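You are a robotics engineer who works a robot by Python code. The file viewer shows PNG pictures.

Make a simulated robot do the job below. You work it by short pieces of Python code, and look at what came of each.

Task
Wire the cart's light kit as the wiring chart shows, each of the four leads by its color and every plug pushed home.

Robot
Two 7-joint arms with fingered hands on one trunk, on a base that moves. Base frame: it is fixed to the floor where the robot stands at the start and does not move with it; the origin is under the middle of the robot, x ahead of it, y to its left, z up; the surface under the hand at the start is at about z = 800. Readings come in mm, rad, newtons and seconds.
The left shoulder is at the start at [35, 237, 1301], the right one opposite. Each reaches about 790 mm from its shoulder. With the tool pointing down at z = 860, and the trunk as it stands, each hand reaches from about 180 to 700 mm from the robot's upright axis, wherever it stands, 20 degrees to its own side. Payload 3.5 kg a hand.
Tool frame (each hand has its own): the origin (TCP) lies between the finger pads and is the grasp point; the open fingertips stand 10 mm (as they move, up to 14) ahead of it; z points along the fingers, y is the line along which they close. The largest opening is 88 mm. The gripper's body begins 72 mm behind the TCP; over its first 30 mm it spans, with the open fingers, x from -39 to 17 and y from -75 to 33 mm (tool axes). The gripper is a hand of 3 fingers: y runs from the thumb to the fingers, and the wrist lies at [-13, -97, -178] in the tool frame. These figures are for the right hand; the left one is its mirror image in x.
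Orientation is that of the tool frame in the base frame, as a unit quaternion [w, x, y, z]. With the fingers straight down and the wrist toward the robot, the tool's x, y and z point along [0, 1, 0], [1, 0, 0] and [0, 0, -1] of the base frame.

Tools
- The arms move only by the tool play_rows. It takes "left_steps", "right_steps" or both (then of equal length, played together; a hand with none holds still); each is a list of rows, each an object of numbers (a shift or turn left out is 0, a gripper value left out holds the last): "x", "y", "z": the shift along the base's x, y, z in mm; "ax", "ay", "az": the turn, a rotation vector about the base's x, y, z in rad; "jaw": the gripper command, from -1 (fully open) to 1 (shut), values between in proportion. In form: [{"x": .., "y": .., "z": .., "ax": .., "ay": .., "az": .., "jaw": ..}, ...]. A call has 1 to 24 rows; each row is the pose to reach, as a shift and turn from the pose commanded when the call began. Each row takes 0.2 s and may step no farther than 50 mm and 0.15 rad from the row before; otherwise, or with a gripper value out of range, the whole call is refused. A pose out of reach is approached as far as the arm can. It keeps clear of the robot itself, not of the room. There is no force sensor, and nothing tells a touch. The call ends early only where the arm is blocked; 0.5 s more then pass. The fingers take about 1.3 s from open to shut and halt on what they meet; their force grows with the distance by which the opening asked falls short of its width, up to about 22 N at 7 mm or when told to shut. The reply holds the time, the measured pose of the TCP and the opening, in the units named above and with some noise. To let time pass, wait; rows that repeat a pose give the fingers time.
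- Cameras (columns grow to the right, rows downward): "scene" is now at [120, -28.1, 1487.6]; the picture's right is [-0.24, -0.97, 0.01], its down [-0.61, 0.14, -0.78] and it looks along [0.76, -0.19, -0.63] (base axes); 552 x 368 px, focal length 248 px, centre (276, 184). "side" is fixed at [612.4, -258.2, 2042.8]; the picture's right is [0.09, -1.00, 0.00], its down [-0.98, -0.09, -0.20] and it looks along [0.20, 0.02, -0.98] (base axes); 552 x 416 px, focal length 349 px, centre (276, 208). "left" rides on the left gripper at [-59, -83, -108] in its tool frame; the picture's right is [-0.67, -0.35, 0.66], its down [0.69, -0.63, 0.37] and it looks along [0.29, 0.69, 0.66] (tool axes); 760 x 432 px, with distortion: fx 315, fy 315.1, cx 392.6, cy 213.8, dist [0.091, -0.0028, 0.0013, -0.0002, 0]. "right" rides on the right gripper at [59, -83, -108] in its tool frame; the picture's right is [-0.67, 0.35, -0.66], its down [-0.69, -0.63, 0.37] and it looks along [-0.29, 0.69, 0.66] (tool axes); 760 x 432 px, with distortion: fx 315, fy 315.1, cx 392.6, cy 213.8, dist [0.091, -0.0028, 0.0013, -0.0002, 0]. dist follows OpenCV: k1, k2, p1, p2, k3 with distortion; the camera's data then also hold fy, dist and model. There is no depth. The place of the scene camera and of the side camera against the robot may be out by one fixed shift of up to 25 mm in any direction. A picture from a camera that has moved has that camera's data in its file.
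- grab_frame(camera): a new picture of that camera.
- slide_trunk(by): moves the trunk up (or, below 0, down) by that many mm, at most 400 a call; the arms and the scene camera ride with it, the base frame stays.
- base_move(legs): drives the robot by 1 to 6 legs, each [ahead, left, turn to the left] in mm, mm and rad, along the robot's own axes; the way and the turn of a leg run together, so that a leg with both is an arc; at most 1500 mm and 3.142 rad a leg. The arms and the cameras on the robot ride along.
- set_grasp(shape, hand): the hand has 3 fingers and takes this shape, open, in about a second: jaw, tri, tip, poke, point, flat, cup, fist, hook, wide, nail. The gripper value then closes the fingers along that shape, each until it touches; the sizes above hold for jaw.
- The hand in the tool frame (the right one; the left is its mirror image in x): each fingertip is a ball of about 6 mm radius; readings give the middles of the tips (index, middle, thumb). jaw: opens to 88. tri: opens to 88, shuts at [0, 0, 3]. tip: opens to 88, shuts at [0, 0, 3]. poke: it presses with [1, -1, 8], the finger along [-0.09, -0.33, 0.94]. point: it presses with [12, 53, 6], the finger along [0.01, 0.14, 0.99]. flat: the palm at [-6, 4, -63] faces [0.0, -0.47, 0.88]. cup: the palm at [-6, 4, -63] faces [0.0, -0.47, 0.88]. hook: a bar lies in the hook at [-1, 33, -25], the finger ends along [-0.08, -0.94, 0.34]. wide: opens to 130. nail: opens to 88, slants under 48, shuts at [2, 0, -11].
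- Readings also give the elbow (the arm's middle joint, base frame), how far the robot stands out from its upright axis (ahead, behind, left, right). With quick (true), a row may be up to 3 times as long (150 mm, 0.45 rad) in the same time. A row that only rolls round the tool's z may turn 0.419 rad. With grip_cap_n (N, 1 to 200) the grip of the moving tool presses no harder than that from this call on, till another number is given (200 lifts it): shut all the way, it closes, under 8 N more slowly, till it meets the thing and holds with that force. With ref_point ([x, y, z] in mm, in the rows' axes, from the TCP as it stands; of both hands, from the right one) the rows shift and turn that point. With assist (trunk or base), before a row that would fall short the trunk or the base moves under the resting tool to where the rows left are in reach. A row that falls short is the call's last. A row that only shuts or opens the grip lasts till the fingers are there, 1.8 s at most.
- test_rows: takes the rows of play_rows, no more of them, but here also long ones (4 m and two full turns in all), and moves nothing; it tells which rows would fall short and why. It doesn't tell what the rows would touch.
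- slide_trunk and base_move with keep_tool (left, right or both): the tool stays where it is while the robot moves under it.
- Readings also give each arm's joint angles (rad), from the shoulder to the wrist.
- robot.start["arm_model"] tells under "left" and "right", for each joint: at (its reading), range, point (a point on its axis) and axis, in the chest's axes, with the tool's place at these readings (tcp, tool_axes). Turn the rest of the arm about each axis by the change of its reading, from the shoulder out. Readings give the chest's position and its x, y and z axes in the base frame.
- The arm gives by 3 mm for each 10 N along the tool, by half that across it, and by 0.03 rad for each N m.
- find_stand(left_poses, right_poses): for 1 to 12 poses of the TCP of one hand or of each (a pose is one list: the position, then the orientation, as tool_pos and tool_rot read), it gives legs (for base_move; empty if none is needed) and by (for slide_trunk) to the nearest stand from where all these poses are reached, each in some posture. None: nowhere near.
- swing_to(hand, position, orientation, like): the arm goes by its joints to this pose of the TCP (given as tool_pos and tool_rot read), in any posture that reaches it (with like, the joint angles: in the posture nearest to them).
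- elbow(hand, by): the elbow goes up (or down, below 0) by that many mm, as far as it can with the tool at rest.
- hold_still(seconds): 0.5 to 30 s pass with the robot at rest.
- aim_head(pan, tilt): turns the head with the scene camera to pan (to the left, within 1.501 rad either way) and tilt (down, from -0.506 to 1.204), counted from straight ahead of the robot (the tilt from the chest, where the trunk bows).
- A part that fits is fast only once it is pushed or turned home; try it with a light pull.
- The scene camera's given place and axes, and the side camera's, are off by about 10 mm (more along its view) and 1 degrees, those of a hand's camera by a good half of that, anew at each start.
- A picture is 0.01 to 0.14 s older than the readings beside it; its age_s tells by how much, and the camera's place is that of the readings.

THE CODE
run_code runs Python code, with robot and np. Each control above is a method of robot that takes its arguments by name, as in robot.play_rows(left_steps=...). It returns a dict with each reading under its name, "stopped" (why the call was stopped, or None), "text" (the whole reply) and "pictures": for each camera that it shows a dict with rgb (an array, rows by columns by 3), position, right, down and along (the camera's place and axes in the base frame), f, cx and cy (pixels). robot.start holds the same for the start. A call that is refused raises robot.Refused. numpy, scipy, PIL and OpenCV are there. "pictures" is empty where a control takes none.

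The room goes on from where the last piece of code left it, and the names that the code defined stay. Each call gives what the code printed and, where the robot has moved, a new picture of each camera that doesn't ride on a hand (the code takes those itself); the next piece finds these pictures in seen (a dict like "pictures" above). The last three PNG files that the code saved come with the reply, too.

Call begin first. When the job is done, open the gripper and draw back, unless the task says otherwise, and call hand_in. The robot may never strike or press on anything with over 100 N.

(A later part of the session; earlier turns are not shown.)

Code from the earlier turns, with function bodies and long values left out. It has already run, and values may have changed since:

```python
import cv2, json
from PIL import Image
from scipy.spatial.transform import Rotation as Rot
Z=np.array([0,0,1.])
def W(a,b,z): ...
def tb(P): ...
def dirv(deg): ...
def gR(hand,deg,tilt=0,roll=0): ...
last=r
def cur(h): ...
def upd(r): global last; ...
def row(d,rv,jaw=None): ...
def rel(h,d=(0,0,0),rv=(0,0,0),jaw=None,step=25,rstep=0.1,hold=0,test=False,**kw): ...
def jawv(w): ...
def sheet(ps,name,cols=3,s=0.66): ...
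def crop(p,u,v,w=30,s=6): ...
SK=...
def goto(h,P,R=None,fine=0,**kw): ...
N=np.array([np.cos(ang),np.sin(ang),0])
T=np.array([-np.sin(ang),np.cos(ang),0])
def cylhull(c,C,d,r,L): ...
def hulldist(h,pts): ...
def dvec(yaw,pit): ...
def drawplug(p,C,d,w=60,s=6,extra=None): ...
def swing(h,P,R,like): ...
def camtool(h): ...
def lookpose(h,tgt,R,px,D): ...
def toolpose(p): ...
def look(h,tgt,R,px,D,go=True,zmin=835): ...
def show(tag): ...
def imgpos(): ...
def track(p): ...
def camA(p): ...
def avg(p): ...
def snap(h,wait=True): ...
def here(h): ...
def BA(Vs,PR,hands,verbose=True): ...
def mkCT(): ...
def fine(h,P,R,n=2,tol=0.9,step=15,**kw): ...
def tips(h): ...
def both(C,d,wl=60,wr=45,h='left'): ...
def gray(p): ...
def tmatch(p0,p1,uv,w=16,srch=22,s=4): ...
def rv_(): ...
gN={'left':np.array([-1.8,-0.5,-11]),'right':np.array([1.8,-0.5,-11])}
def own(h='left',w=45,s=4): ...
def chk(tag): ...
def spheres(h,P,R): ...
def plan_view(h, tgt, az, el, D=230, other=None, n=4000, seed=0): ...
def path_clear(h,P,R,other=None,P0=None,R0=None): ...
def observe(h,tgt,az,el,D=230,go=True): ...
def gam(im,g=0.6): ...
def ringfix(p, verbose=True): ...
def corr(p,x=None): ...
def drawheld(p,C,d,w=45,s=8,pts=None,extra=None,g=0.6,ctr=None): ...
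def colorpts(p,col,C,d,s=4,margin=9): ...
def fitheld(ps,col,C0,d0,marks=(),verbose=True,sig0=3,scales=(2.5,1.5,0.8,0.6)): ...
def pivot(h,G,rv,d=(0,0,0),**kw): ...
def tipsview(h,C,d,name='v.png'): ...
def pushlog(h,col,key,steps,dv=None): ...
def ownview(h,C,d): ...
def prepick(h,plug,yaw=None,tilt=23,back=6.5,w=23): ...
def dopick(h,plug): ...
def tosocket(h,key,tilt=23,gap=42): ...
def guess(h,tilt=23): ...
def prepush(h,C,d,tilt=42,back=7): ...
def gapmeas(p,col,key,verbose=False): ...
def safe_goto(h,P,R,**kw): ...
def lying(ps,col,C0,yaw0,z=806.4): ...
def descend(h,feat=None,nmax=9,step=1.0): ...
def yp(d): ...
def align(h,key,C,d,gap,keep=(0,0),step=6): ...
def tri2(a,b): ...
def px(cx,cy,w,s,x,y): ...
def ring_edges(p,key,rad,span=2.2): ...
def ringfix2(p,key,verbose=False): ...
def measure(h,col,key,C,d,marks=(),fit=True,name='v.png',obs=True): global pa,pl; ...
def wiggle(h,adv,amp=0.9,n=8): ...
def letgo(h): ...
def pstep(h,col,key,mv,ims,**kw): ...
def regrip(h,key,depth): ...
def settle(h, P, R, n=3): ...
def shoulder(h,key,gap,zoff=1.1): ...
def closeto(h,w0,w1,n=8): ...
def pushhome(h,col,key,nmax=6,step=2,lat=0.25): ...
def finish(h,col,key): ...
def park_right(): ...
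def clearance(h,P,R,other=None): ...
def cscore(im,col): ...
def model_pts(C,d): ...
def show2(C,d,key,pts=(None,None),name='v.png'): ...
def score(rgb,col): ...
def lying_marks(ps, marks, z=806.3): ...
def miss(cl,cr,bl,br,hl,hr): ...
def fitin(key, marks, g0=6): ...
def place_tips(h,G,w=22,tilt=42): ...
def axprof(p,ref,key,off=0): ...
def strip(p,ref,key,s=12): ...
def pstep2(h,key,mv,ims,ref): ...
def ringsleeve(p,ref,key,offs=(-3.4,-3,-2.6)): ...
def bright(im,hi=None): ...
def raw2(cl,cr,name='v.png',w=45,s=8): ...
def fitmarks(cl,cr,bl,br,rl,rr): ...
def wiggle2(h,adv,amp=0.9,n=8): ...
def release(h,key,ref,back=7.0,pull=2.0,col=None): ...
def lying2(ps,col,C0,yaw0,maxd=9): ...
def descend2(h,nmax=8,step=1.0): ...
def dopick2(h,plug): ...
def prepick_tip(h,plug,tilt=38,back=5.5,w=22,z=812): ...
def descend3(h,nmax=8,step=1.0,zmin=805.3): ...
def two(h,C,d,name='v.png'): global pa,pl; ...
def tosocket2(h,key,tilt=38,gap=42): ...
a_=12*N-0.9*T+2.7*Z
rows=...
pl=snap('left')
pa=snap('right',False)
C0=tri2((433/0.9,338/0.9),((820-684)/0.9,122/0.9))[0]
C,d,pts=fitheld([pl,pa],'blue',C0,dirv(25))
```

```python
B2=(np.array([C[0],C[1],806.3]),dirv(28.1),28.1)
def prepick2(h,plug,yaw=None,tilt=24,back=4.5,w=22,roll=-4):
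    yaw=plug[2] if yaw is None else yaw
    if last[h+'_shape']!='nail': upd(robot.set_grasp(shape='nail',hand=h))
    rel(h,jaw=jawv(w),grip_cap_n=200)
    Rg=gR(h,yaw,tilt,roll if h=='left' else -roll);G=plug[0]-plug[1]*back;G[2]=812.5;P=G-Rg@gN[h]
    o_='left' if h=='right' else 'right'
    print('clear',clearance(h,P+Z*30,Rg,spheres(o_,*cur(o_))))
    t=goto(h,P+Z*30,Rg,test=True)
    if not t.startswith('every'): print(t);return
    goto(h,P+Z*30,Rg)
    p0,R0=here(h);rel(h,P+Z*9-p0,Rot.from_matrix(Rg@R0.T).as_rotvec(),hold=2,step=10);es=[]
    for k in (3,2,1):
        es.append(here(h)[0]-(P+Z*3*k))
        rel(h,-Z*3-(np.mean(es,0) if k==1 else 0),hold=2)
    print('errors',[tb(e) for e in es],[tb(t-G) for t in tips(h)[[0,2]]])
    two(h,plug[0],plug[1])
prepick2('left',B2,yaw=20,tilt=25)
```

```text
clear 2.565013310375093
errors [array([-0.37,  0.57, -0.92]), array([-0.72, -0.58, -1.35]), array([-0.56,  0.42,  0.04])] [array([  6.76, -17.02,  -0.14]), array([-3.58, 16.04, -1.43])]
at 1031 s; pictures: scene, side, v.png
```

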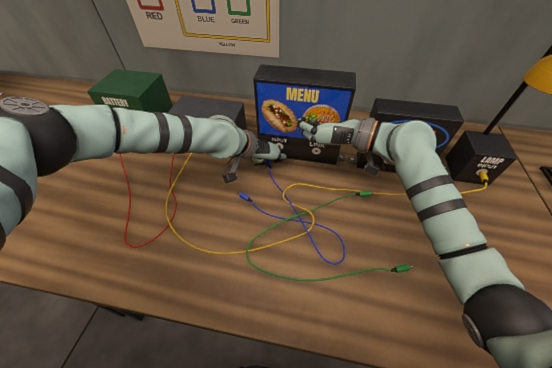

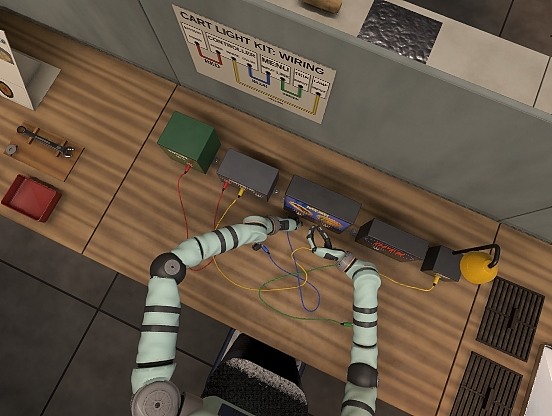

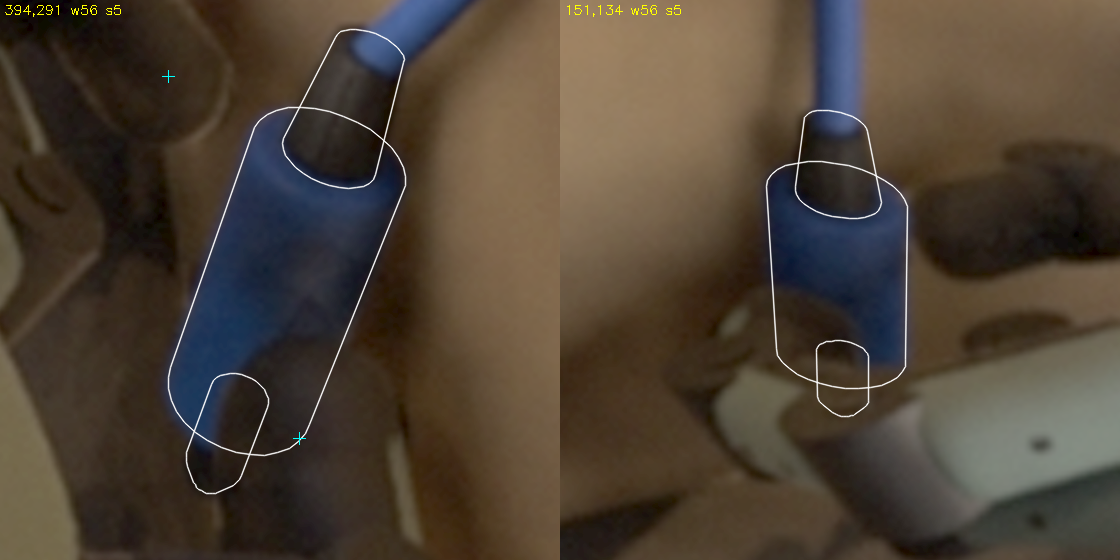

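```python
def dopick3(h,plug,down=7.0,corr_=np.zeros(3)):
    zs=[]
    rel(h,corr_-Z*2,step=1.5,hold=1)
    for i in range(2):
        rel(h,-Z*(down-2)/2,step=1.0,hold=2);P,R=here(h);zs.append((P+R@gN[h])[2].round(1))
    print('z',zs)
    rel(h,jaw=1,grip_cap_n=5);rel(h,jaw=1,hold=3);print(last[h+'_grip_width'],last[h+'_fingertips'])
    rel(h,Z*18,step=6,hold=1);print(last[h+'_grip_width'],last[h+'_fingertips'])
    P,R=here(h);dd=R[:,0]*(1 if h=='left' else -1);dd[2]=0;dd/=np.linalg.norm(dd)
    C=P+R@gN[h]+dd*4.5-Z*2;two(h,C,dd);return C,dd
C,d=dopick3('left',B2,7,-1.0*N)
```

```text
z [np.float64(807.7), np.float64(807.3)]
9.2 [[-2.8, 8.2, -11.1], [7.5, -3.6, -47.2], [-0.4, -12.4, -11.3]]
7.4 [[-2.4, 8.0, -10.5], [6.4, -2.4, -46.3], [-1.6, -15.0, -12.9]]
at 1038 s; pictures: scene, side, v.png
```

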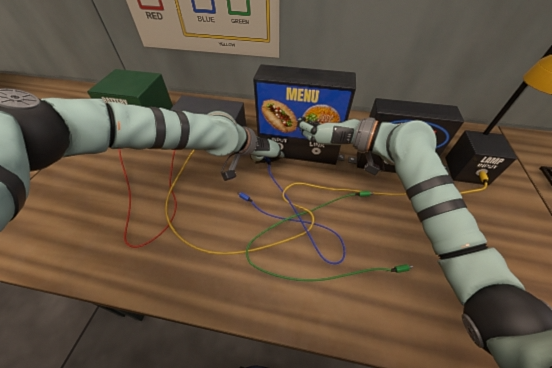

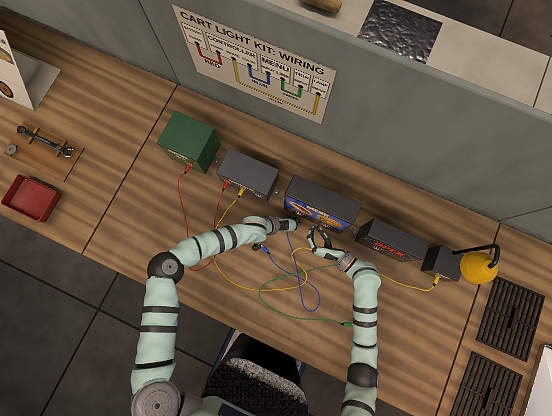

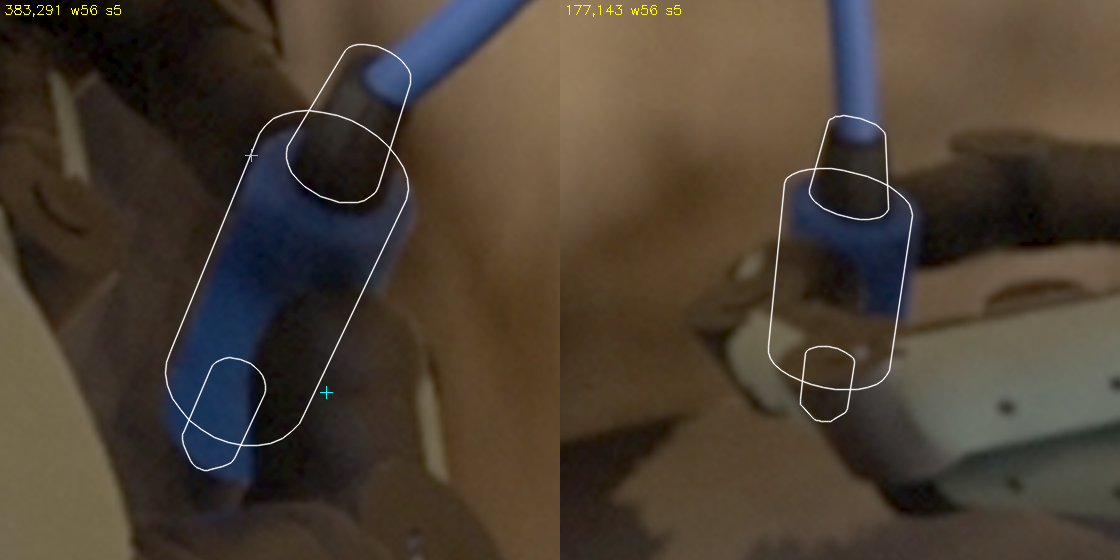

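```python
rel('left',jaw=1,grip_cap_n=7)
Rn=gR('left',-4,25,-4);G=SK['in']-N*37+Z*1
goto('left',G-Rn@gN['left'],Rn,step=8,rstep=0.07)
P,R=here('left');C=P+R@gN['left']+N*5-Z*1+T*1
C,d=measure('left','blue','in',C,dvec(2,3))
```

```text
ring: few edges 12
ring right 72 [ 0.96 -0.9   0.62] 0.02
held [857.18 -18.6  845.48] yaw,pitch [-0.18  1.9 ] tip [879.47 -18.67 846.23] sd [0.22 0.26 0.19 1.82 1.22]
tip-socket [-10.43   0.88   0.89] w 7.4 tool [858.29 -23.13 837.38]
at 1040 s; pictures: scene, side, v.png
```

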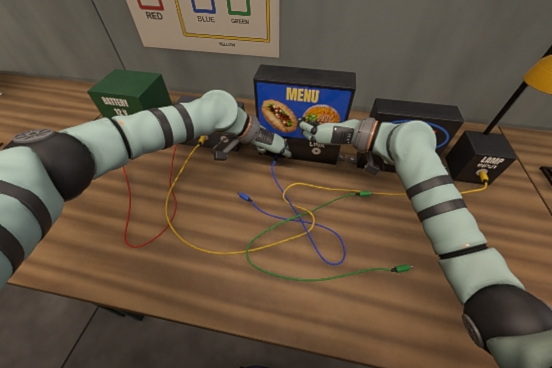

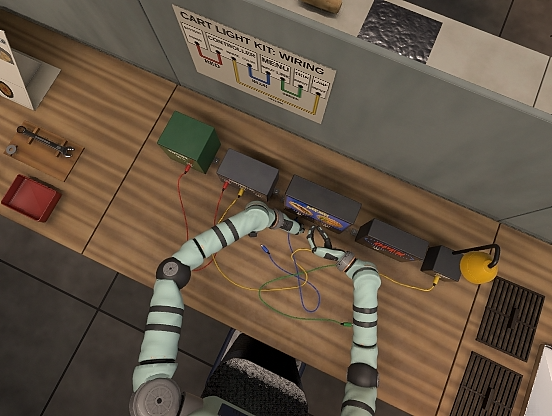

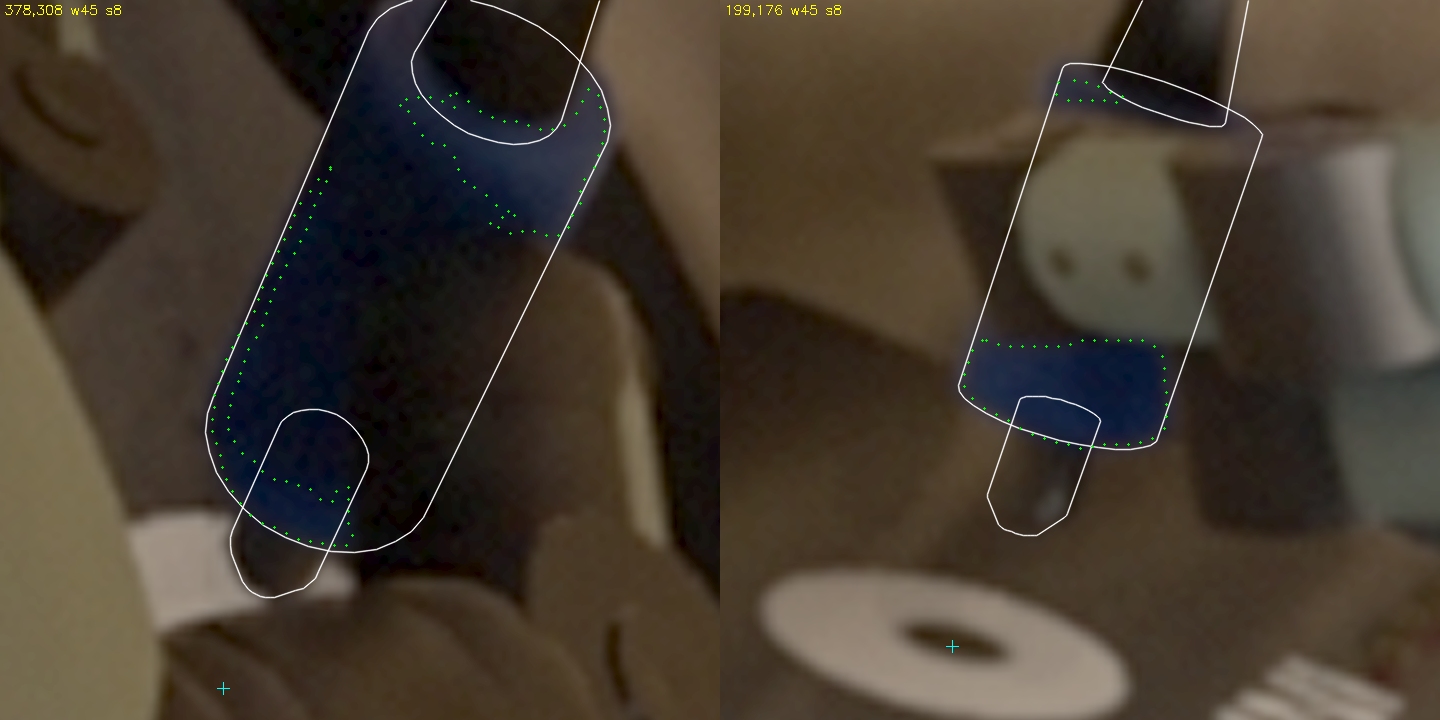

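```python
mv=8.2*N-0.8*T-0.9*Z
rel('left',mv,step=3,hold=1);C=C+mv
C,d=measure('left','blue','in',C,d,fit=False,name='v0.png')
raw2((378,312),(195,186))
```

```text
ring: few edges 9
ring right 71 [ 1.52 -1.05  0.  ] 0.08
tip-socket [-2.23  0.08 -0.01] w 7.4 tool [866.78 -23.01 836.35]
at 1042 s; pictures: scene, side, v0.png, v.png
```

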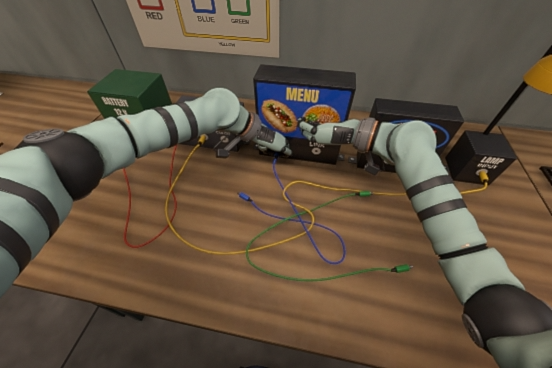

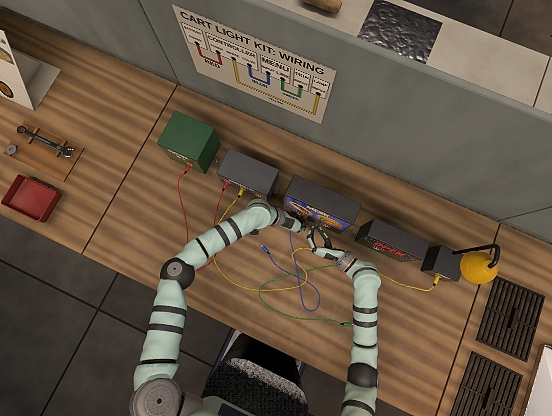

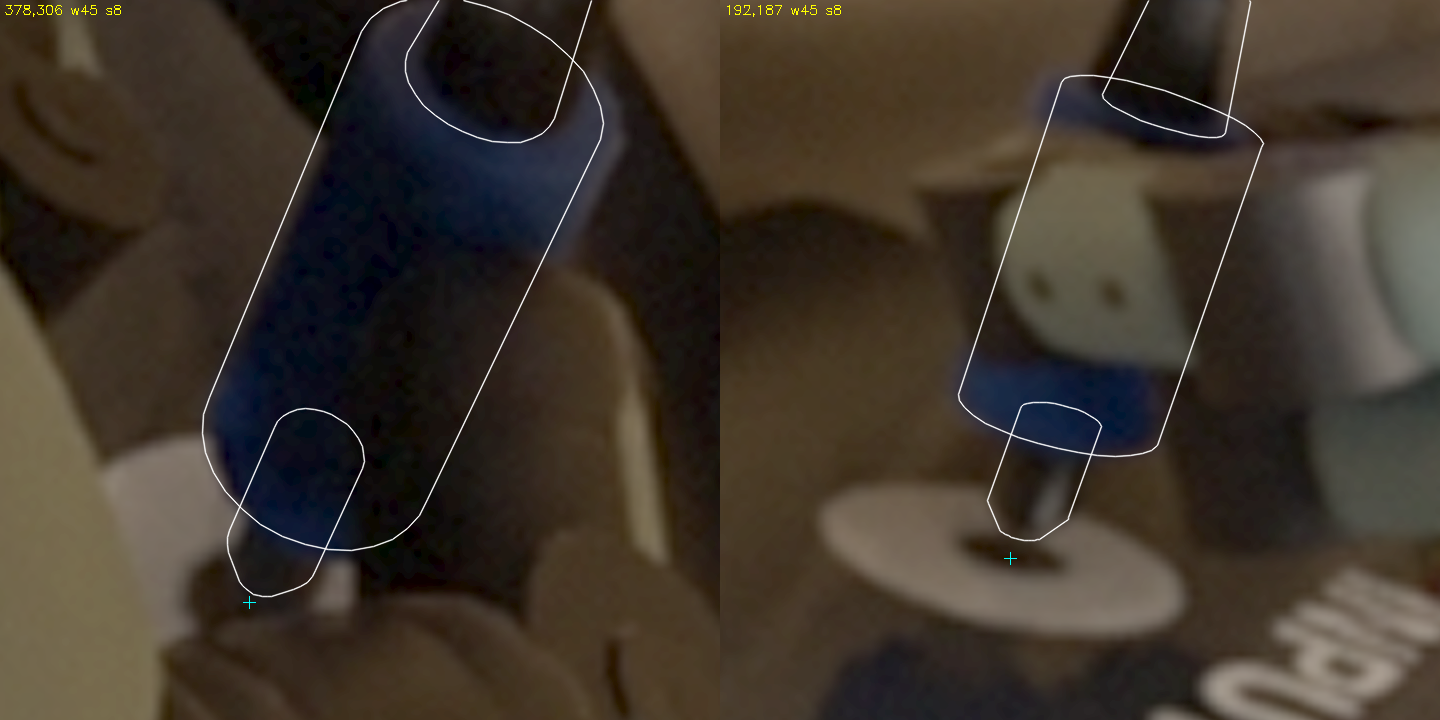

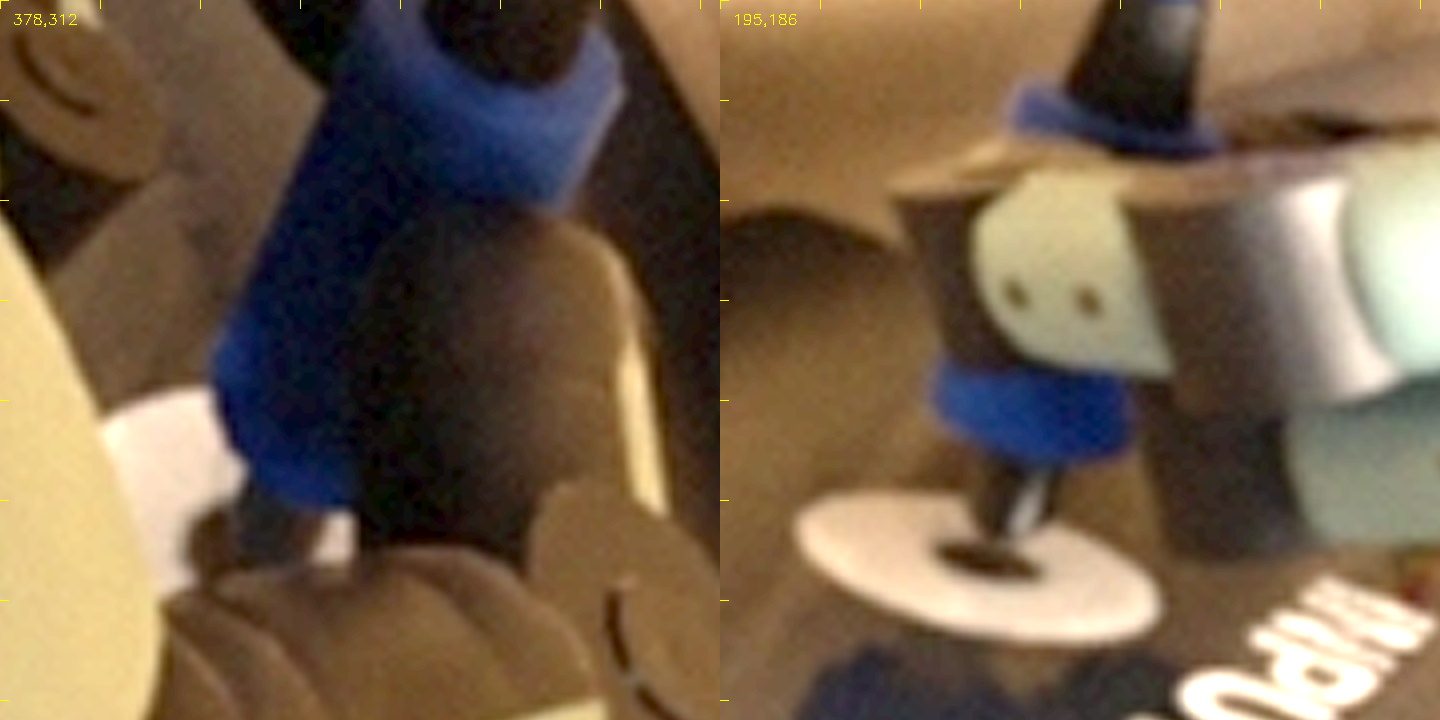

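```python
m=miss((378,312),(195,186),(277,518),(1007,505),(243,556),(988,562))
mv=1.2*N-T*m[1]*0.8-Z*m[2]*0.8
rel('left',mv,step=1.5);rel('left',5*N,step=1.3,hold=1);C=C+mv+5*N
C,d=measure('left','blue','in',C,d,fit=False,name='v0.png')
raw2((378,312),(195,186))
```

```text
miss [-4.35  1.05 -0.48] [0.31 0.31] [0.22 0.22]
ring: few edges 13
ring right 46 [ 1.59 -1.01  0.  ] 0.08
tip-socket [ 3.97 -0.77  0.37] w 7.5 tool [872.67 -23.8  838.41]
at 1044 s; pictures: scene, side, v0.png, v.png
```

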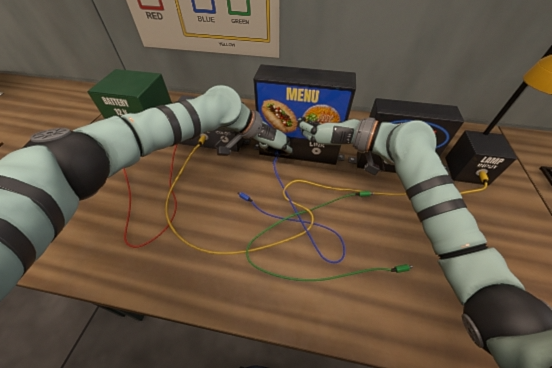

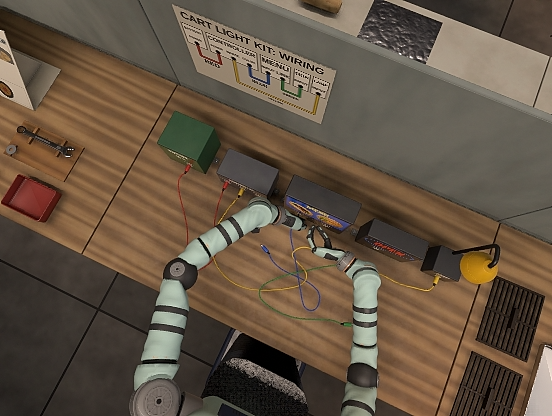

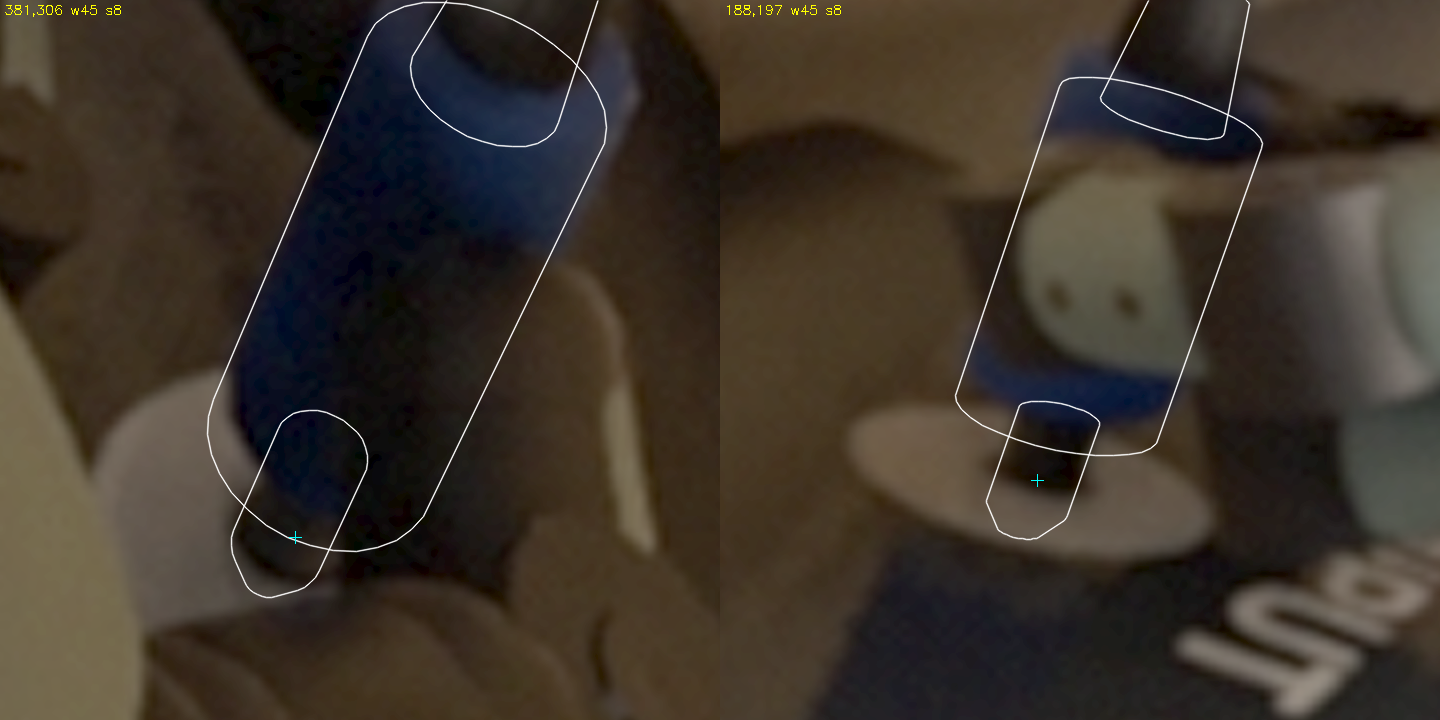

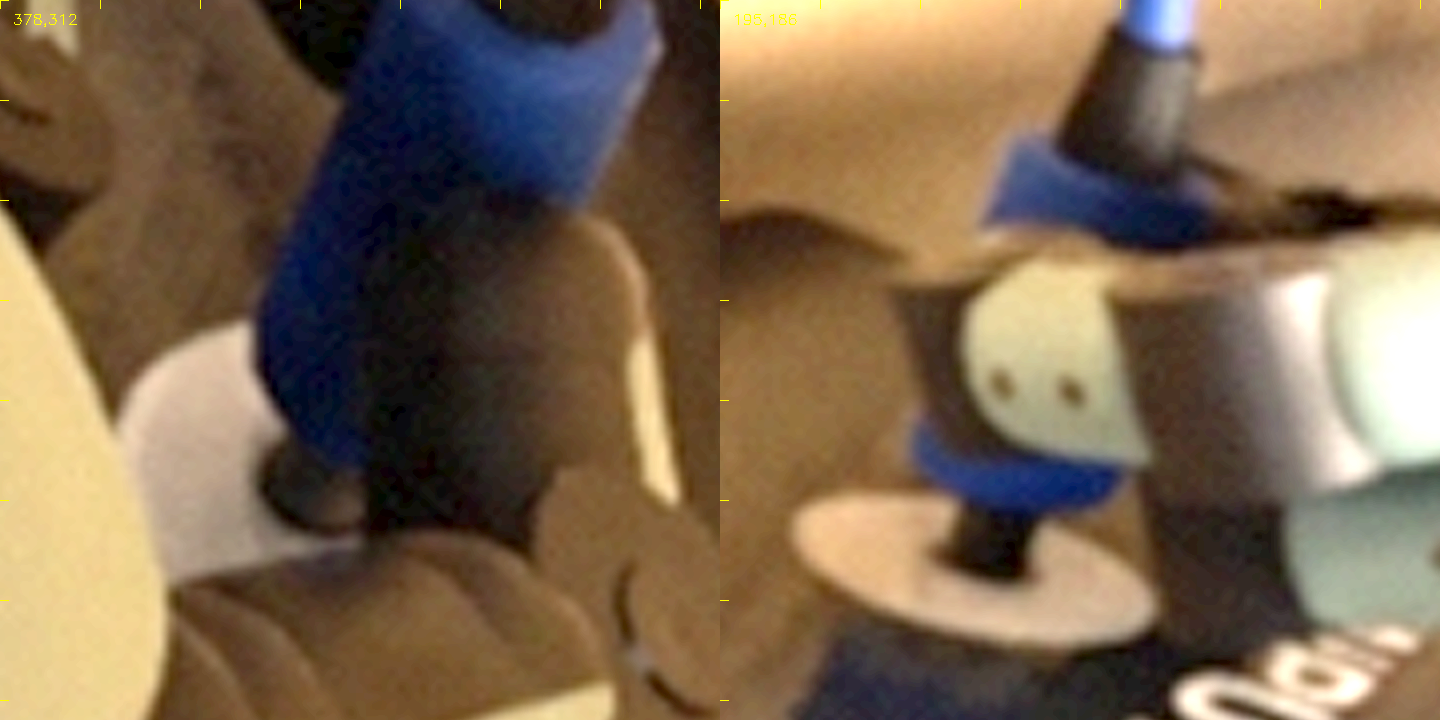

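```python
pRef=pa;ims=[]
C=SK['in']-N*20;d=N
rel('left',0.5*N+0.3*T,jaw=1,grip_cap_n=18,hold=2)
pivot('left',C-d*3,-T*np.radians(9),1.5*N+0.3*T+0.3*Z,rstep=0.04,hold=1)
pstep2('left','in',None,ims,pRef)
pstep2('left','in',2.5*N+0.3*T,ims,pRef)
wiggle('left',2.0,amp=0.8)
pstep2('left','in',None,ims,pRef)
Image.fromarray(bright(np.vstack(ims))).save('v.png')
```

```text
tool [875.96 -23.23 838.56] w 5.9 [ -2.6   8.1 -10. ] [ -2.5 -12.8 -10.5]
tool [876.83 -22.7  838.91] w 5.4 [ -3.9   7.  -10.4] [ -2.7 -13.  -10.6]
tool [879.25 -21.84 838.31] w 5.7 [ -3.9   7.  -10.4] [ -2.7 -13.  -10.6]
at 1050 s; pictures: scene, side, v.png
```

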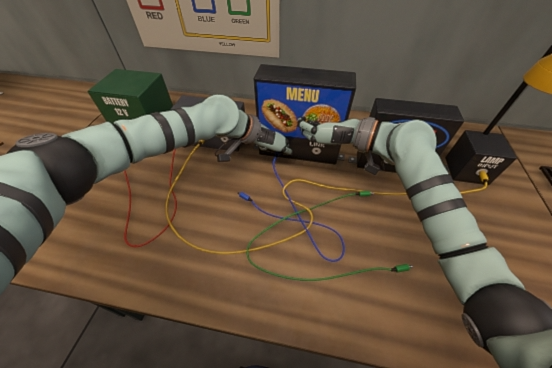

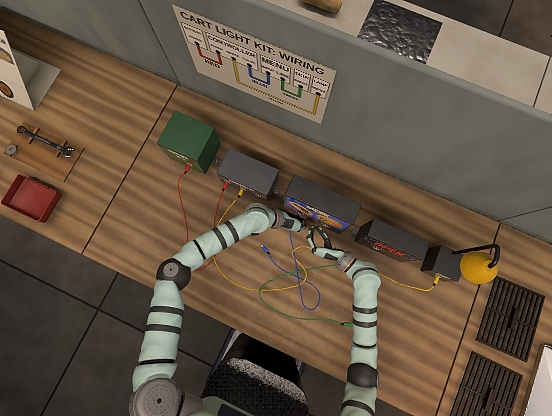

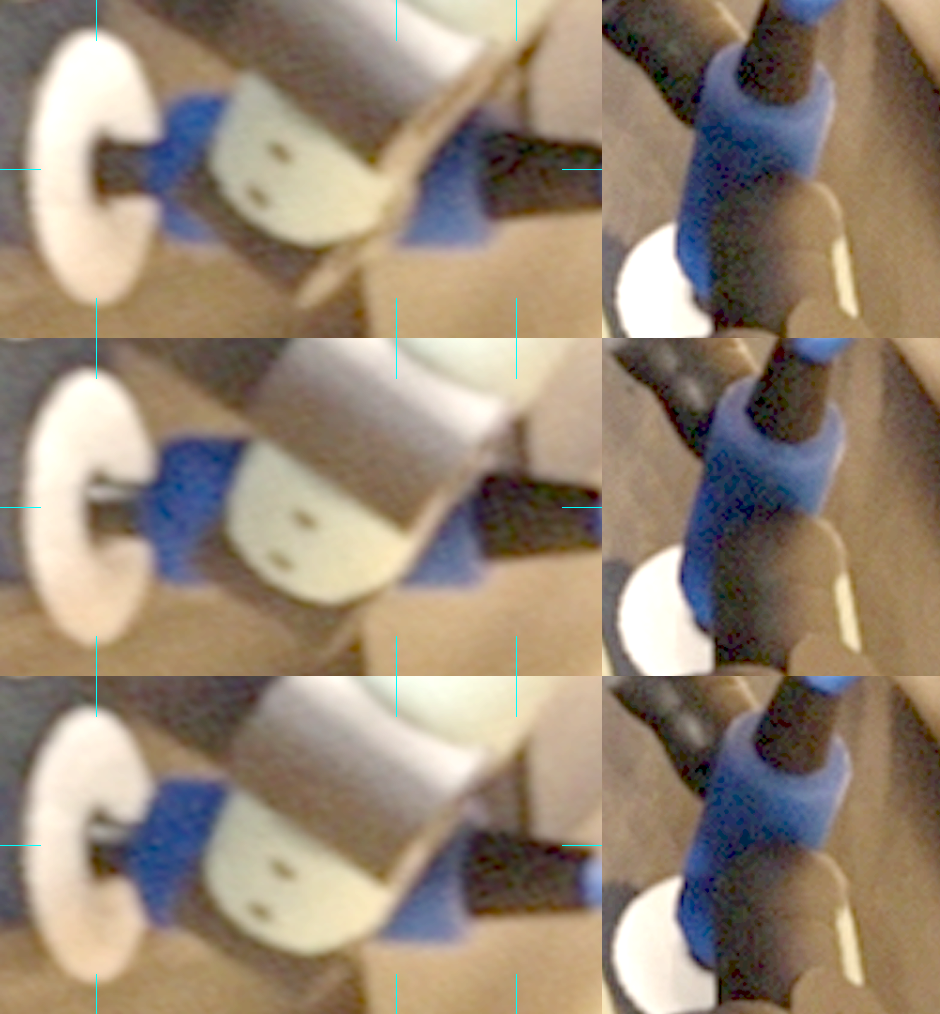

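```python
ims=[]
rel('left',1.1*Z-0.5*T,jaw=1,grip_cap_n=20,hold=1)
wiggle('left',2.0,amp=0.8)
pstep2('left','in',None,ims,pRef)
Image.fromarray(bright(np.vstack(ims))).save('v.png')
```

```text
tool [880.71 -22.27 838.51] w 5.1 [ -4.5   7.6 -10.4] [ -2.7 -13.  -10.6]
at 1052 s; pictures: scene, side, v.png
```

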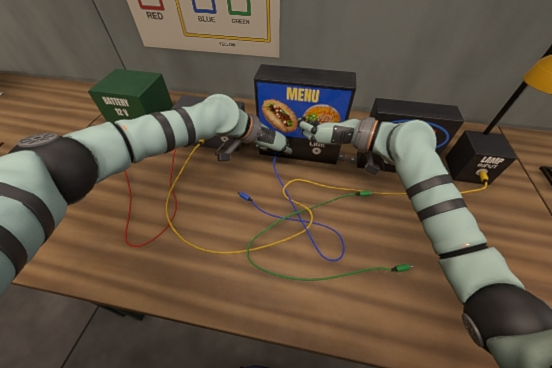

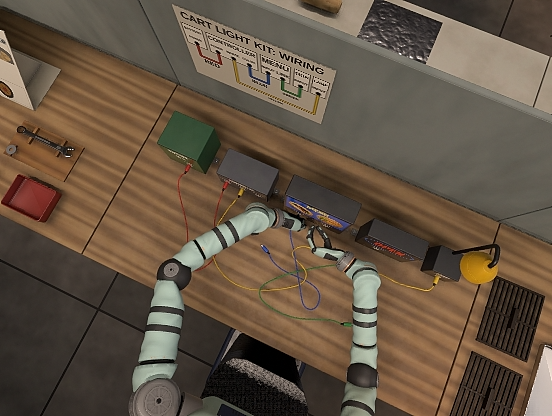

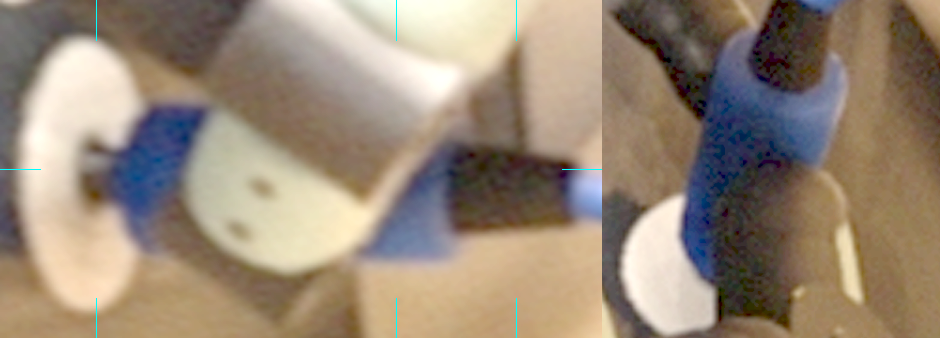

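```python
ims=[]
rel('left',0.8*Z+1.0*N,hold=1)
wiggle('left',1.5,amp=0.7)
pstep2('left','in',None,ims,pRef)
Image.fromarray(bright(np.vstack(ims))).save('v.png')
```

```text
tool [883.09 -22.43 839.44] w 5.1 [ -4.    7.8 -10.7] [ -2.8 -11.4 -12.3]
at 1055 s; pictures: scene, side, v.png
```

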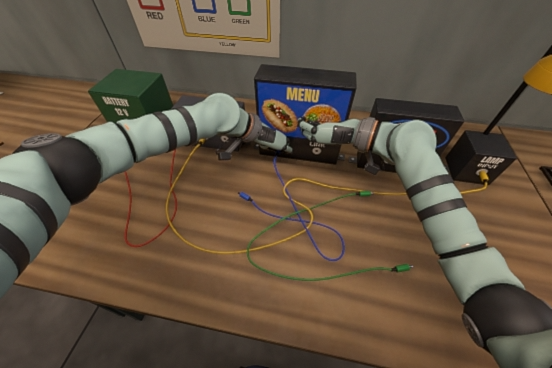

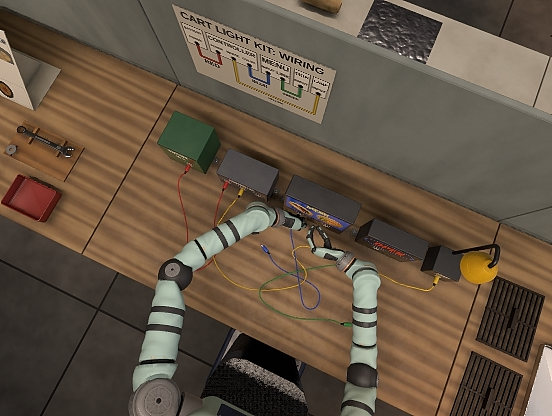

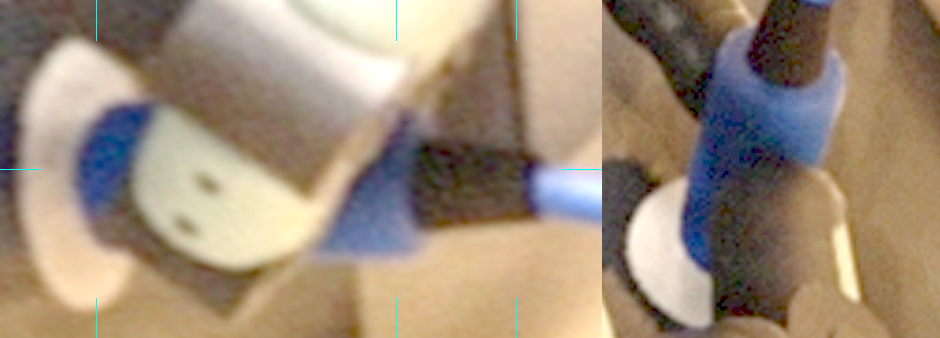

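```python
ims=[]
rel('left',0.5*Z+1.0*N,hold=1)
wiggle('left',1.0,amp=0.5)
pstep2('left','in',None,ims,pRef)
rel('left',-3.5*N,step=1.5,hold=1)
letgo('left')
C,d=measure('left','blue','in',SK['in']-N*13.8,N,name='v0.png');print('gap',gapmeas(pa,'blue','in',True))
pRef=pa;pstep2('left','in',None,ims,pRef);print(ringsleeve(pa,pRef,'in',(3.4,3,2.6)))
Image.fromarray(bright(np.vstack(ims))).save('v.png')
```

```text
tool [884.63 -22.44 839.66] w 5.1 [ -4.    7.8 -10.7] [ -2.8 -11.4 -12.3]
ring left 20 [-1.14 -0.84 -0.19] 0.02
ring right 58 [ 1.13 -0.76  0.2 ] 0.07
held [876.32 -19.84 845.92] yaw,pitch [ 1.13 -0.76] tip [898.61 -19.4  845.63] sd [0.23 0.13 0.08 1.01 0.67]
tip-socket [8.71 0.15 0.29] w 26.8 tool [840.08 -21.38 871.42]
[1.  1.  1.2 1.2 1.4]
gap 1.2000000000000002
tool [840.7  -20.63 870.23] w 26.8 [-1.  18.8 -9.7] [ -1.2 -20.6 -10.8]
(np.float64(-0.5), np.float64(36.5), np.float64(37.0))
at 1063 s; pictures: scene, side, v0.png, v.png
```

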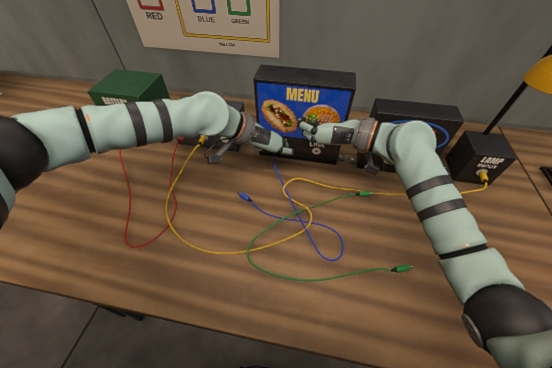

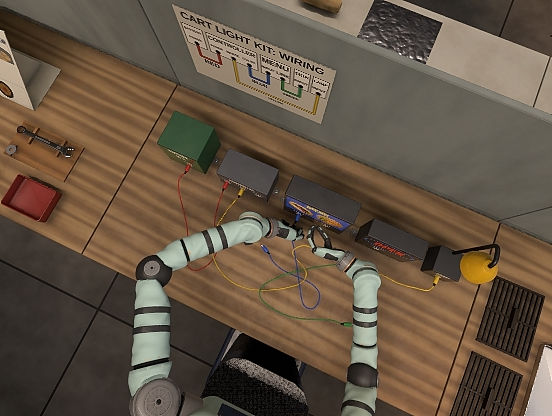

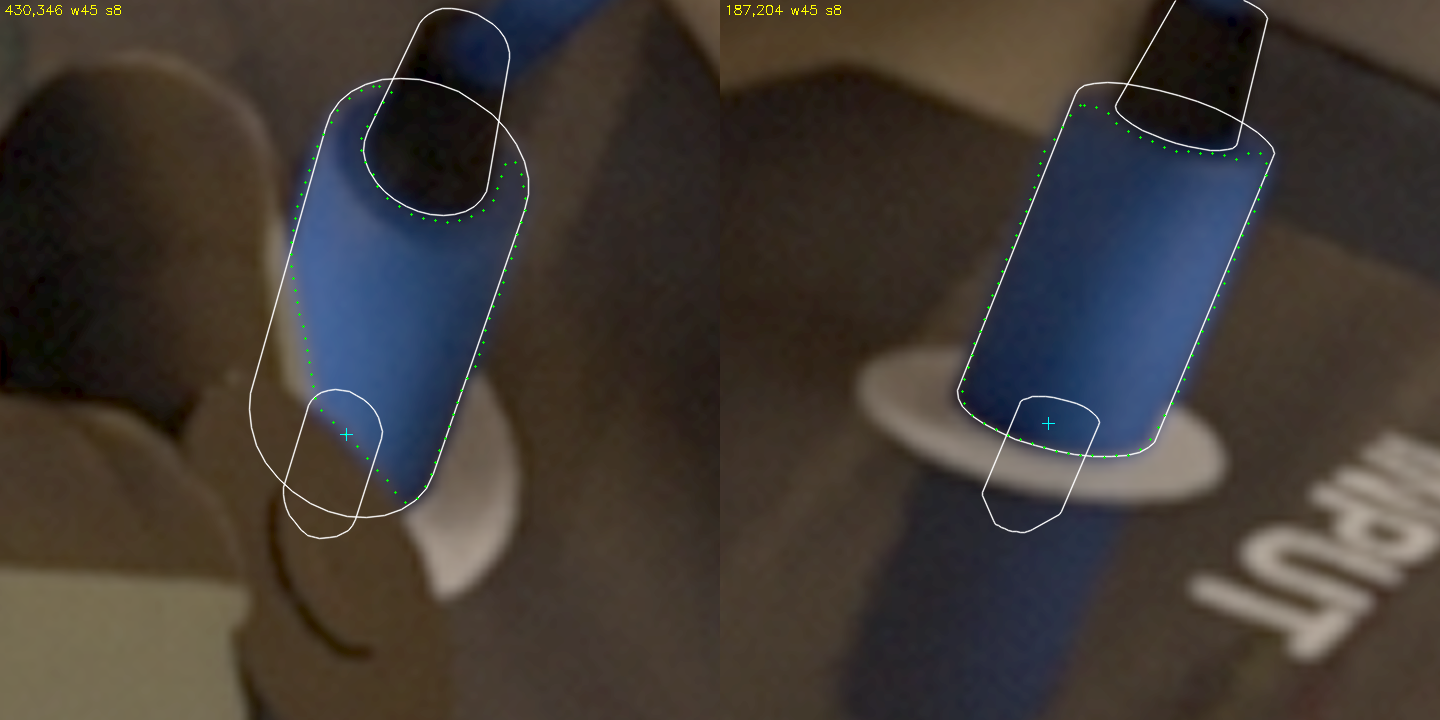

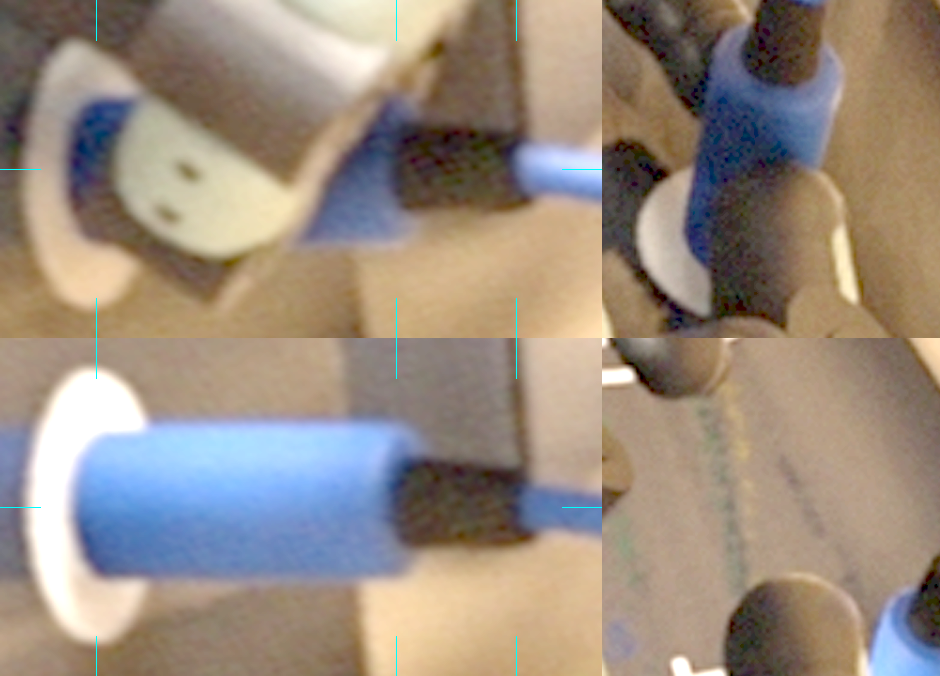

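```python
place_tips('left',SK['in']-N*20+Z*0.9,w=20)
ims=[];pstep2('left','in',None,ims,pRef)
Image.fromarray(bright(np.vstack(ims))).save('v.png')
print('view el',np.degrees(np.arcsin((lambda v:v[2]/np.linalg.norm(v))(corr(pRef)['position']-SK['in']))))
```

```text
errors [array([-0.51, -1.29, -0.08]), array([-1.37, -2.22, -0.7 ]), array([-0.96, -2.  , -0.44]), array([-0.49, -2.  ,  0.26])] now [-0.1   0.16  0.14]
tool [868.35 -20.18 848.44] w 20.8 [ 0.3 16.2  2.8] [ -0.2 -17.2   2.2]
view el 15.684971794684074
at 1071 s; pictures: scene, side, v.png
```

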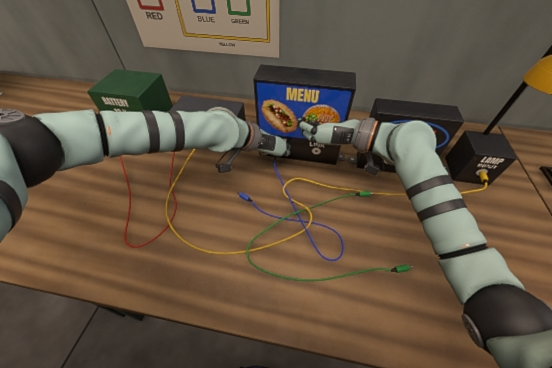

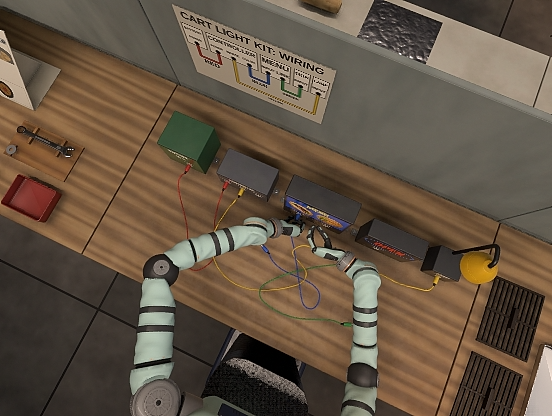

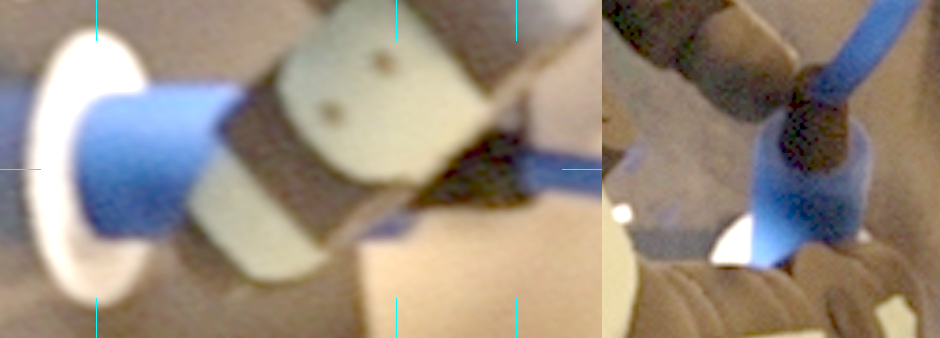

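```python
ims=[];ps_=[]
ps_.append(pstep2('left','in',-1.6*Z,ims,pRef))
closeto('left',20,8,5);closeto('left',5,4.8,1)
ps_.append(pstep2('left','in',None,ims,pRef))
ps_.append(pstep2('left','in',3.5*N+0.35*T-0.4*Z,ims,pRef))
ps_.append(pstep2('left','in',3.0*N+0.3*T-0.3*Z,ims,pRef))
for p in ps_: print(ringsleeve(p,pRef,'in',(1.5,1,0.5)))
Image.fromarray(bright(np.vstack(ims))).save('v.png')
```

```text
tool [868.59 -20.59 846.39] w 20.8 [ 0.3 16.2  2.8] [ -0.2 -17.2   2.2]
tool [868.05 -21.   846.59] w 11.9 [-1.1  9.4  3. ] [ -0.9 -10.    2.1]
tool [869.6  -19.74 843.93] w 11.0 [-0.7  8.5  2.8] [-2.3 -8.7  1.9]
tool [872.26 -18.4  841.62] w 10.5 [-2.1  4.2  0. ] [-2.9 -3.   0.3]
(np.float64(-0.34), np.float64(35.57), np.float64(35.91))
(np.float64(-0.29), np.float64(37.04), np.float64(37.33))
(np.float64(-0.51), np.float64(36.91), np.float64(37.43))
(np.float64(-0.03), np.float64(37.52), np.float64(37.56))
at 1080 s; pictures: scene, side, v.png
```

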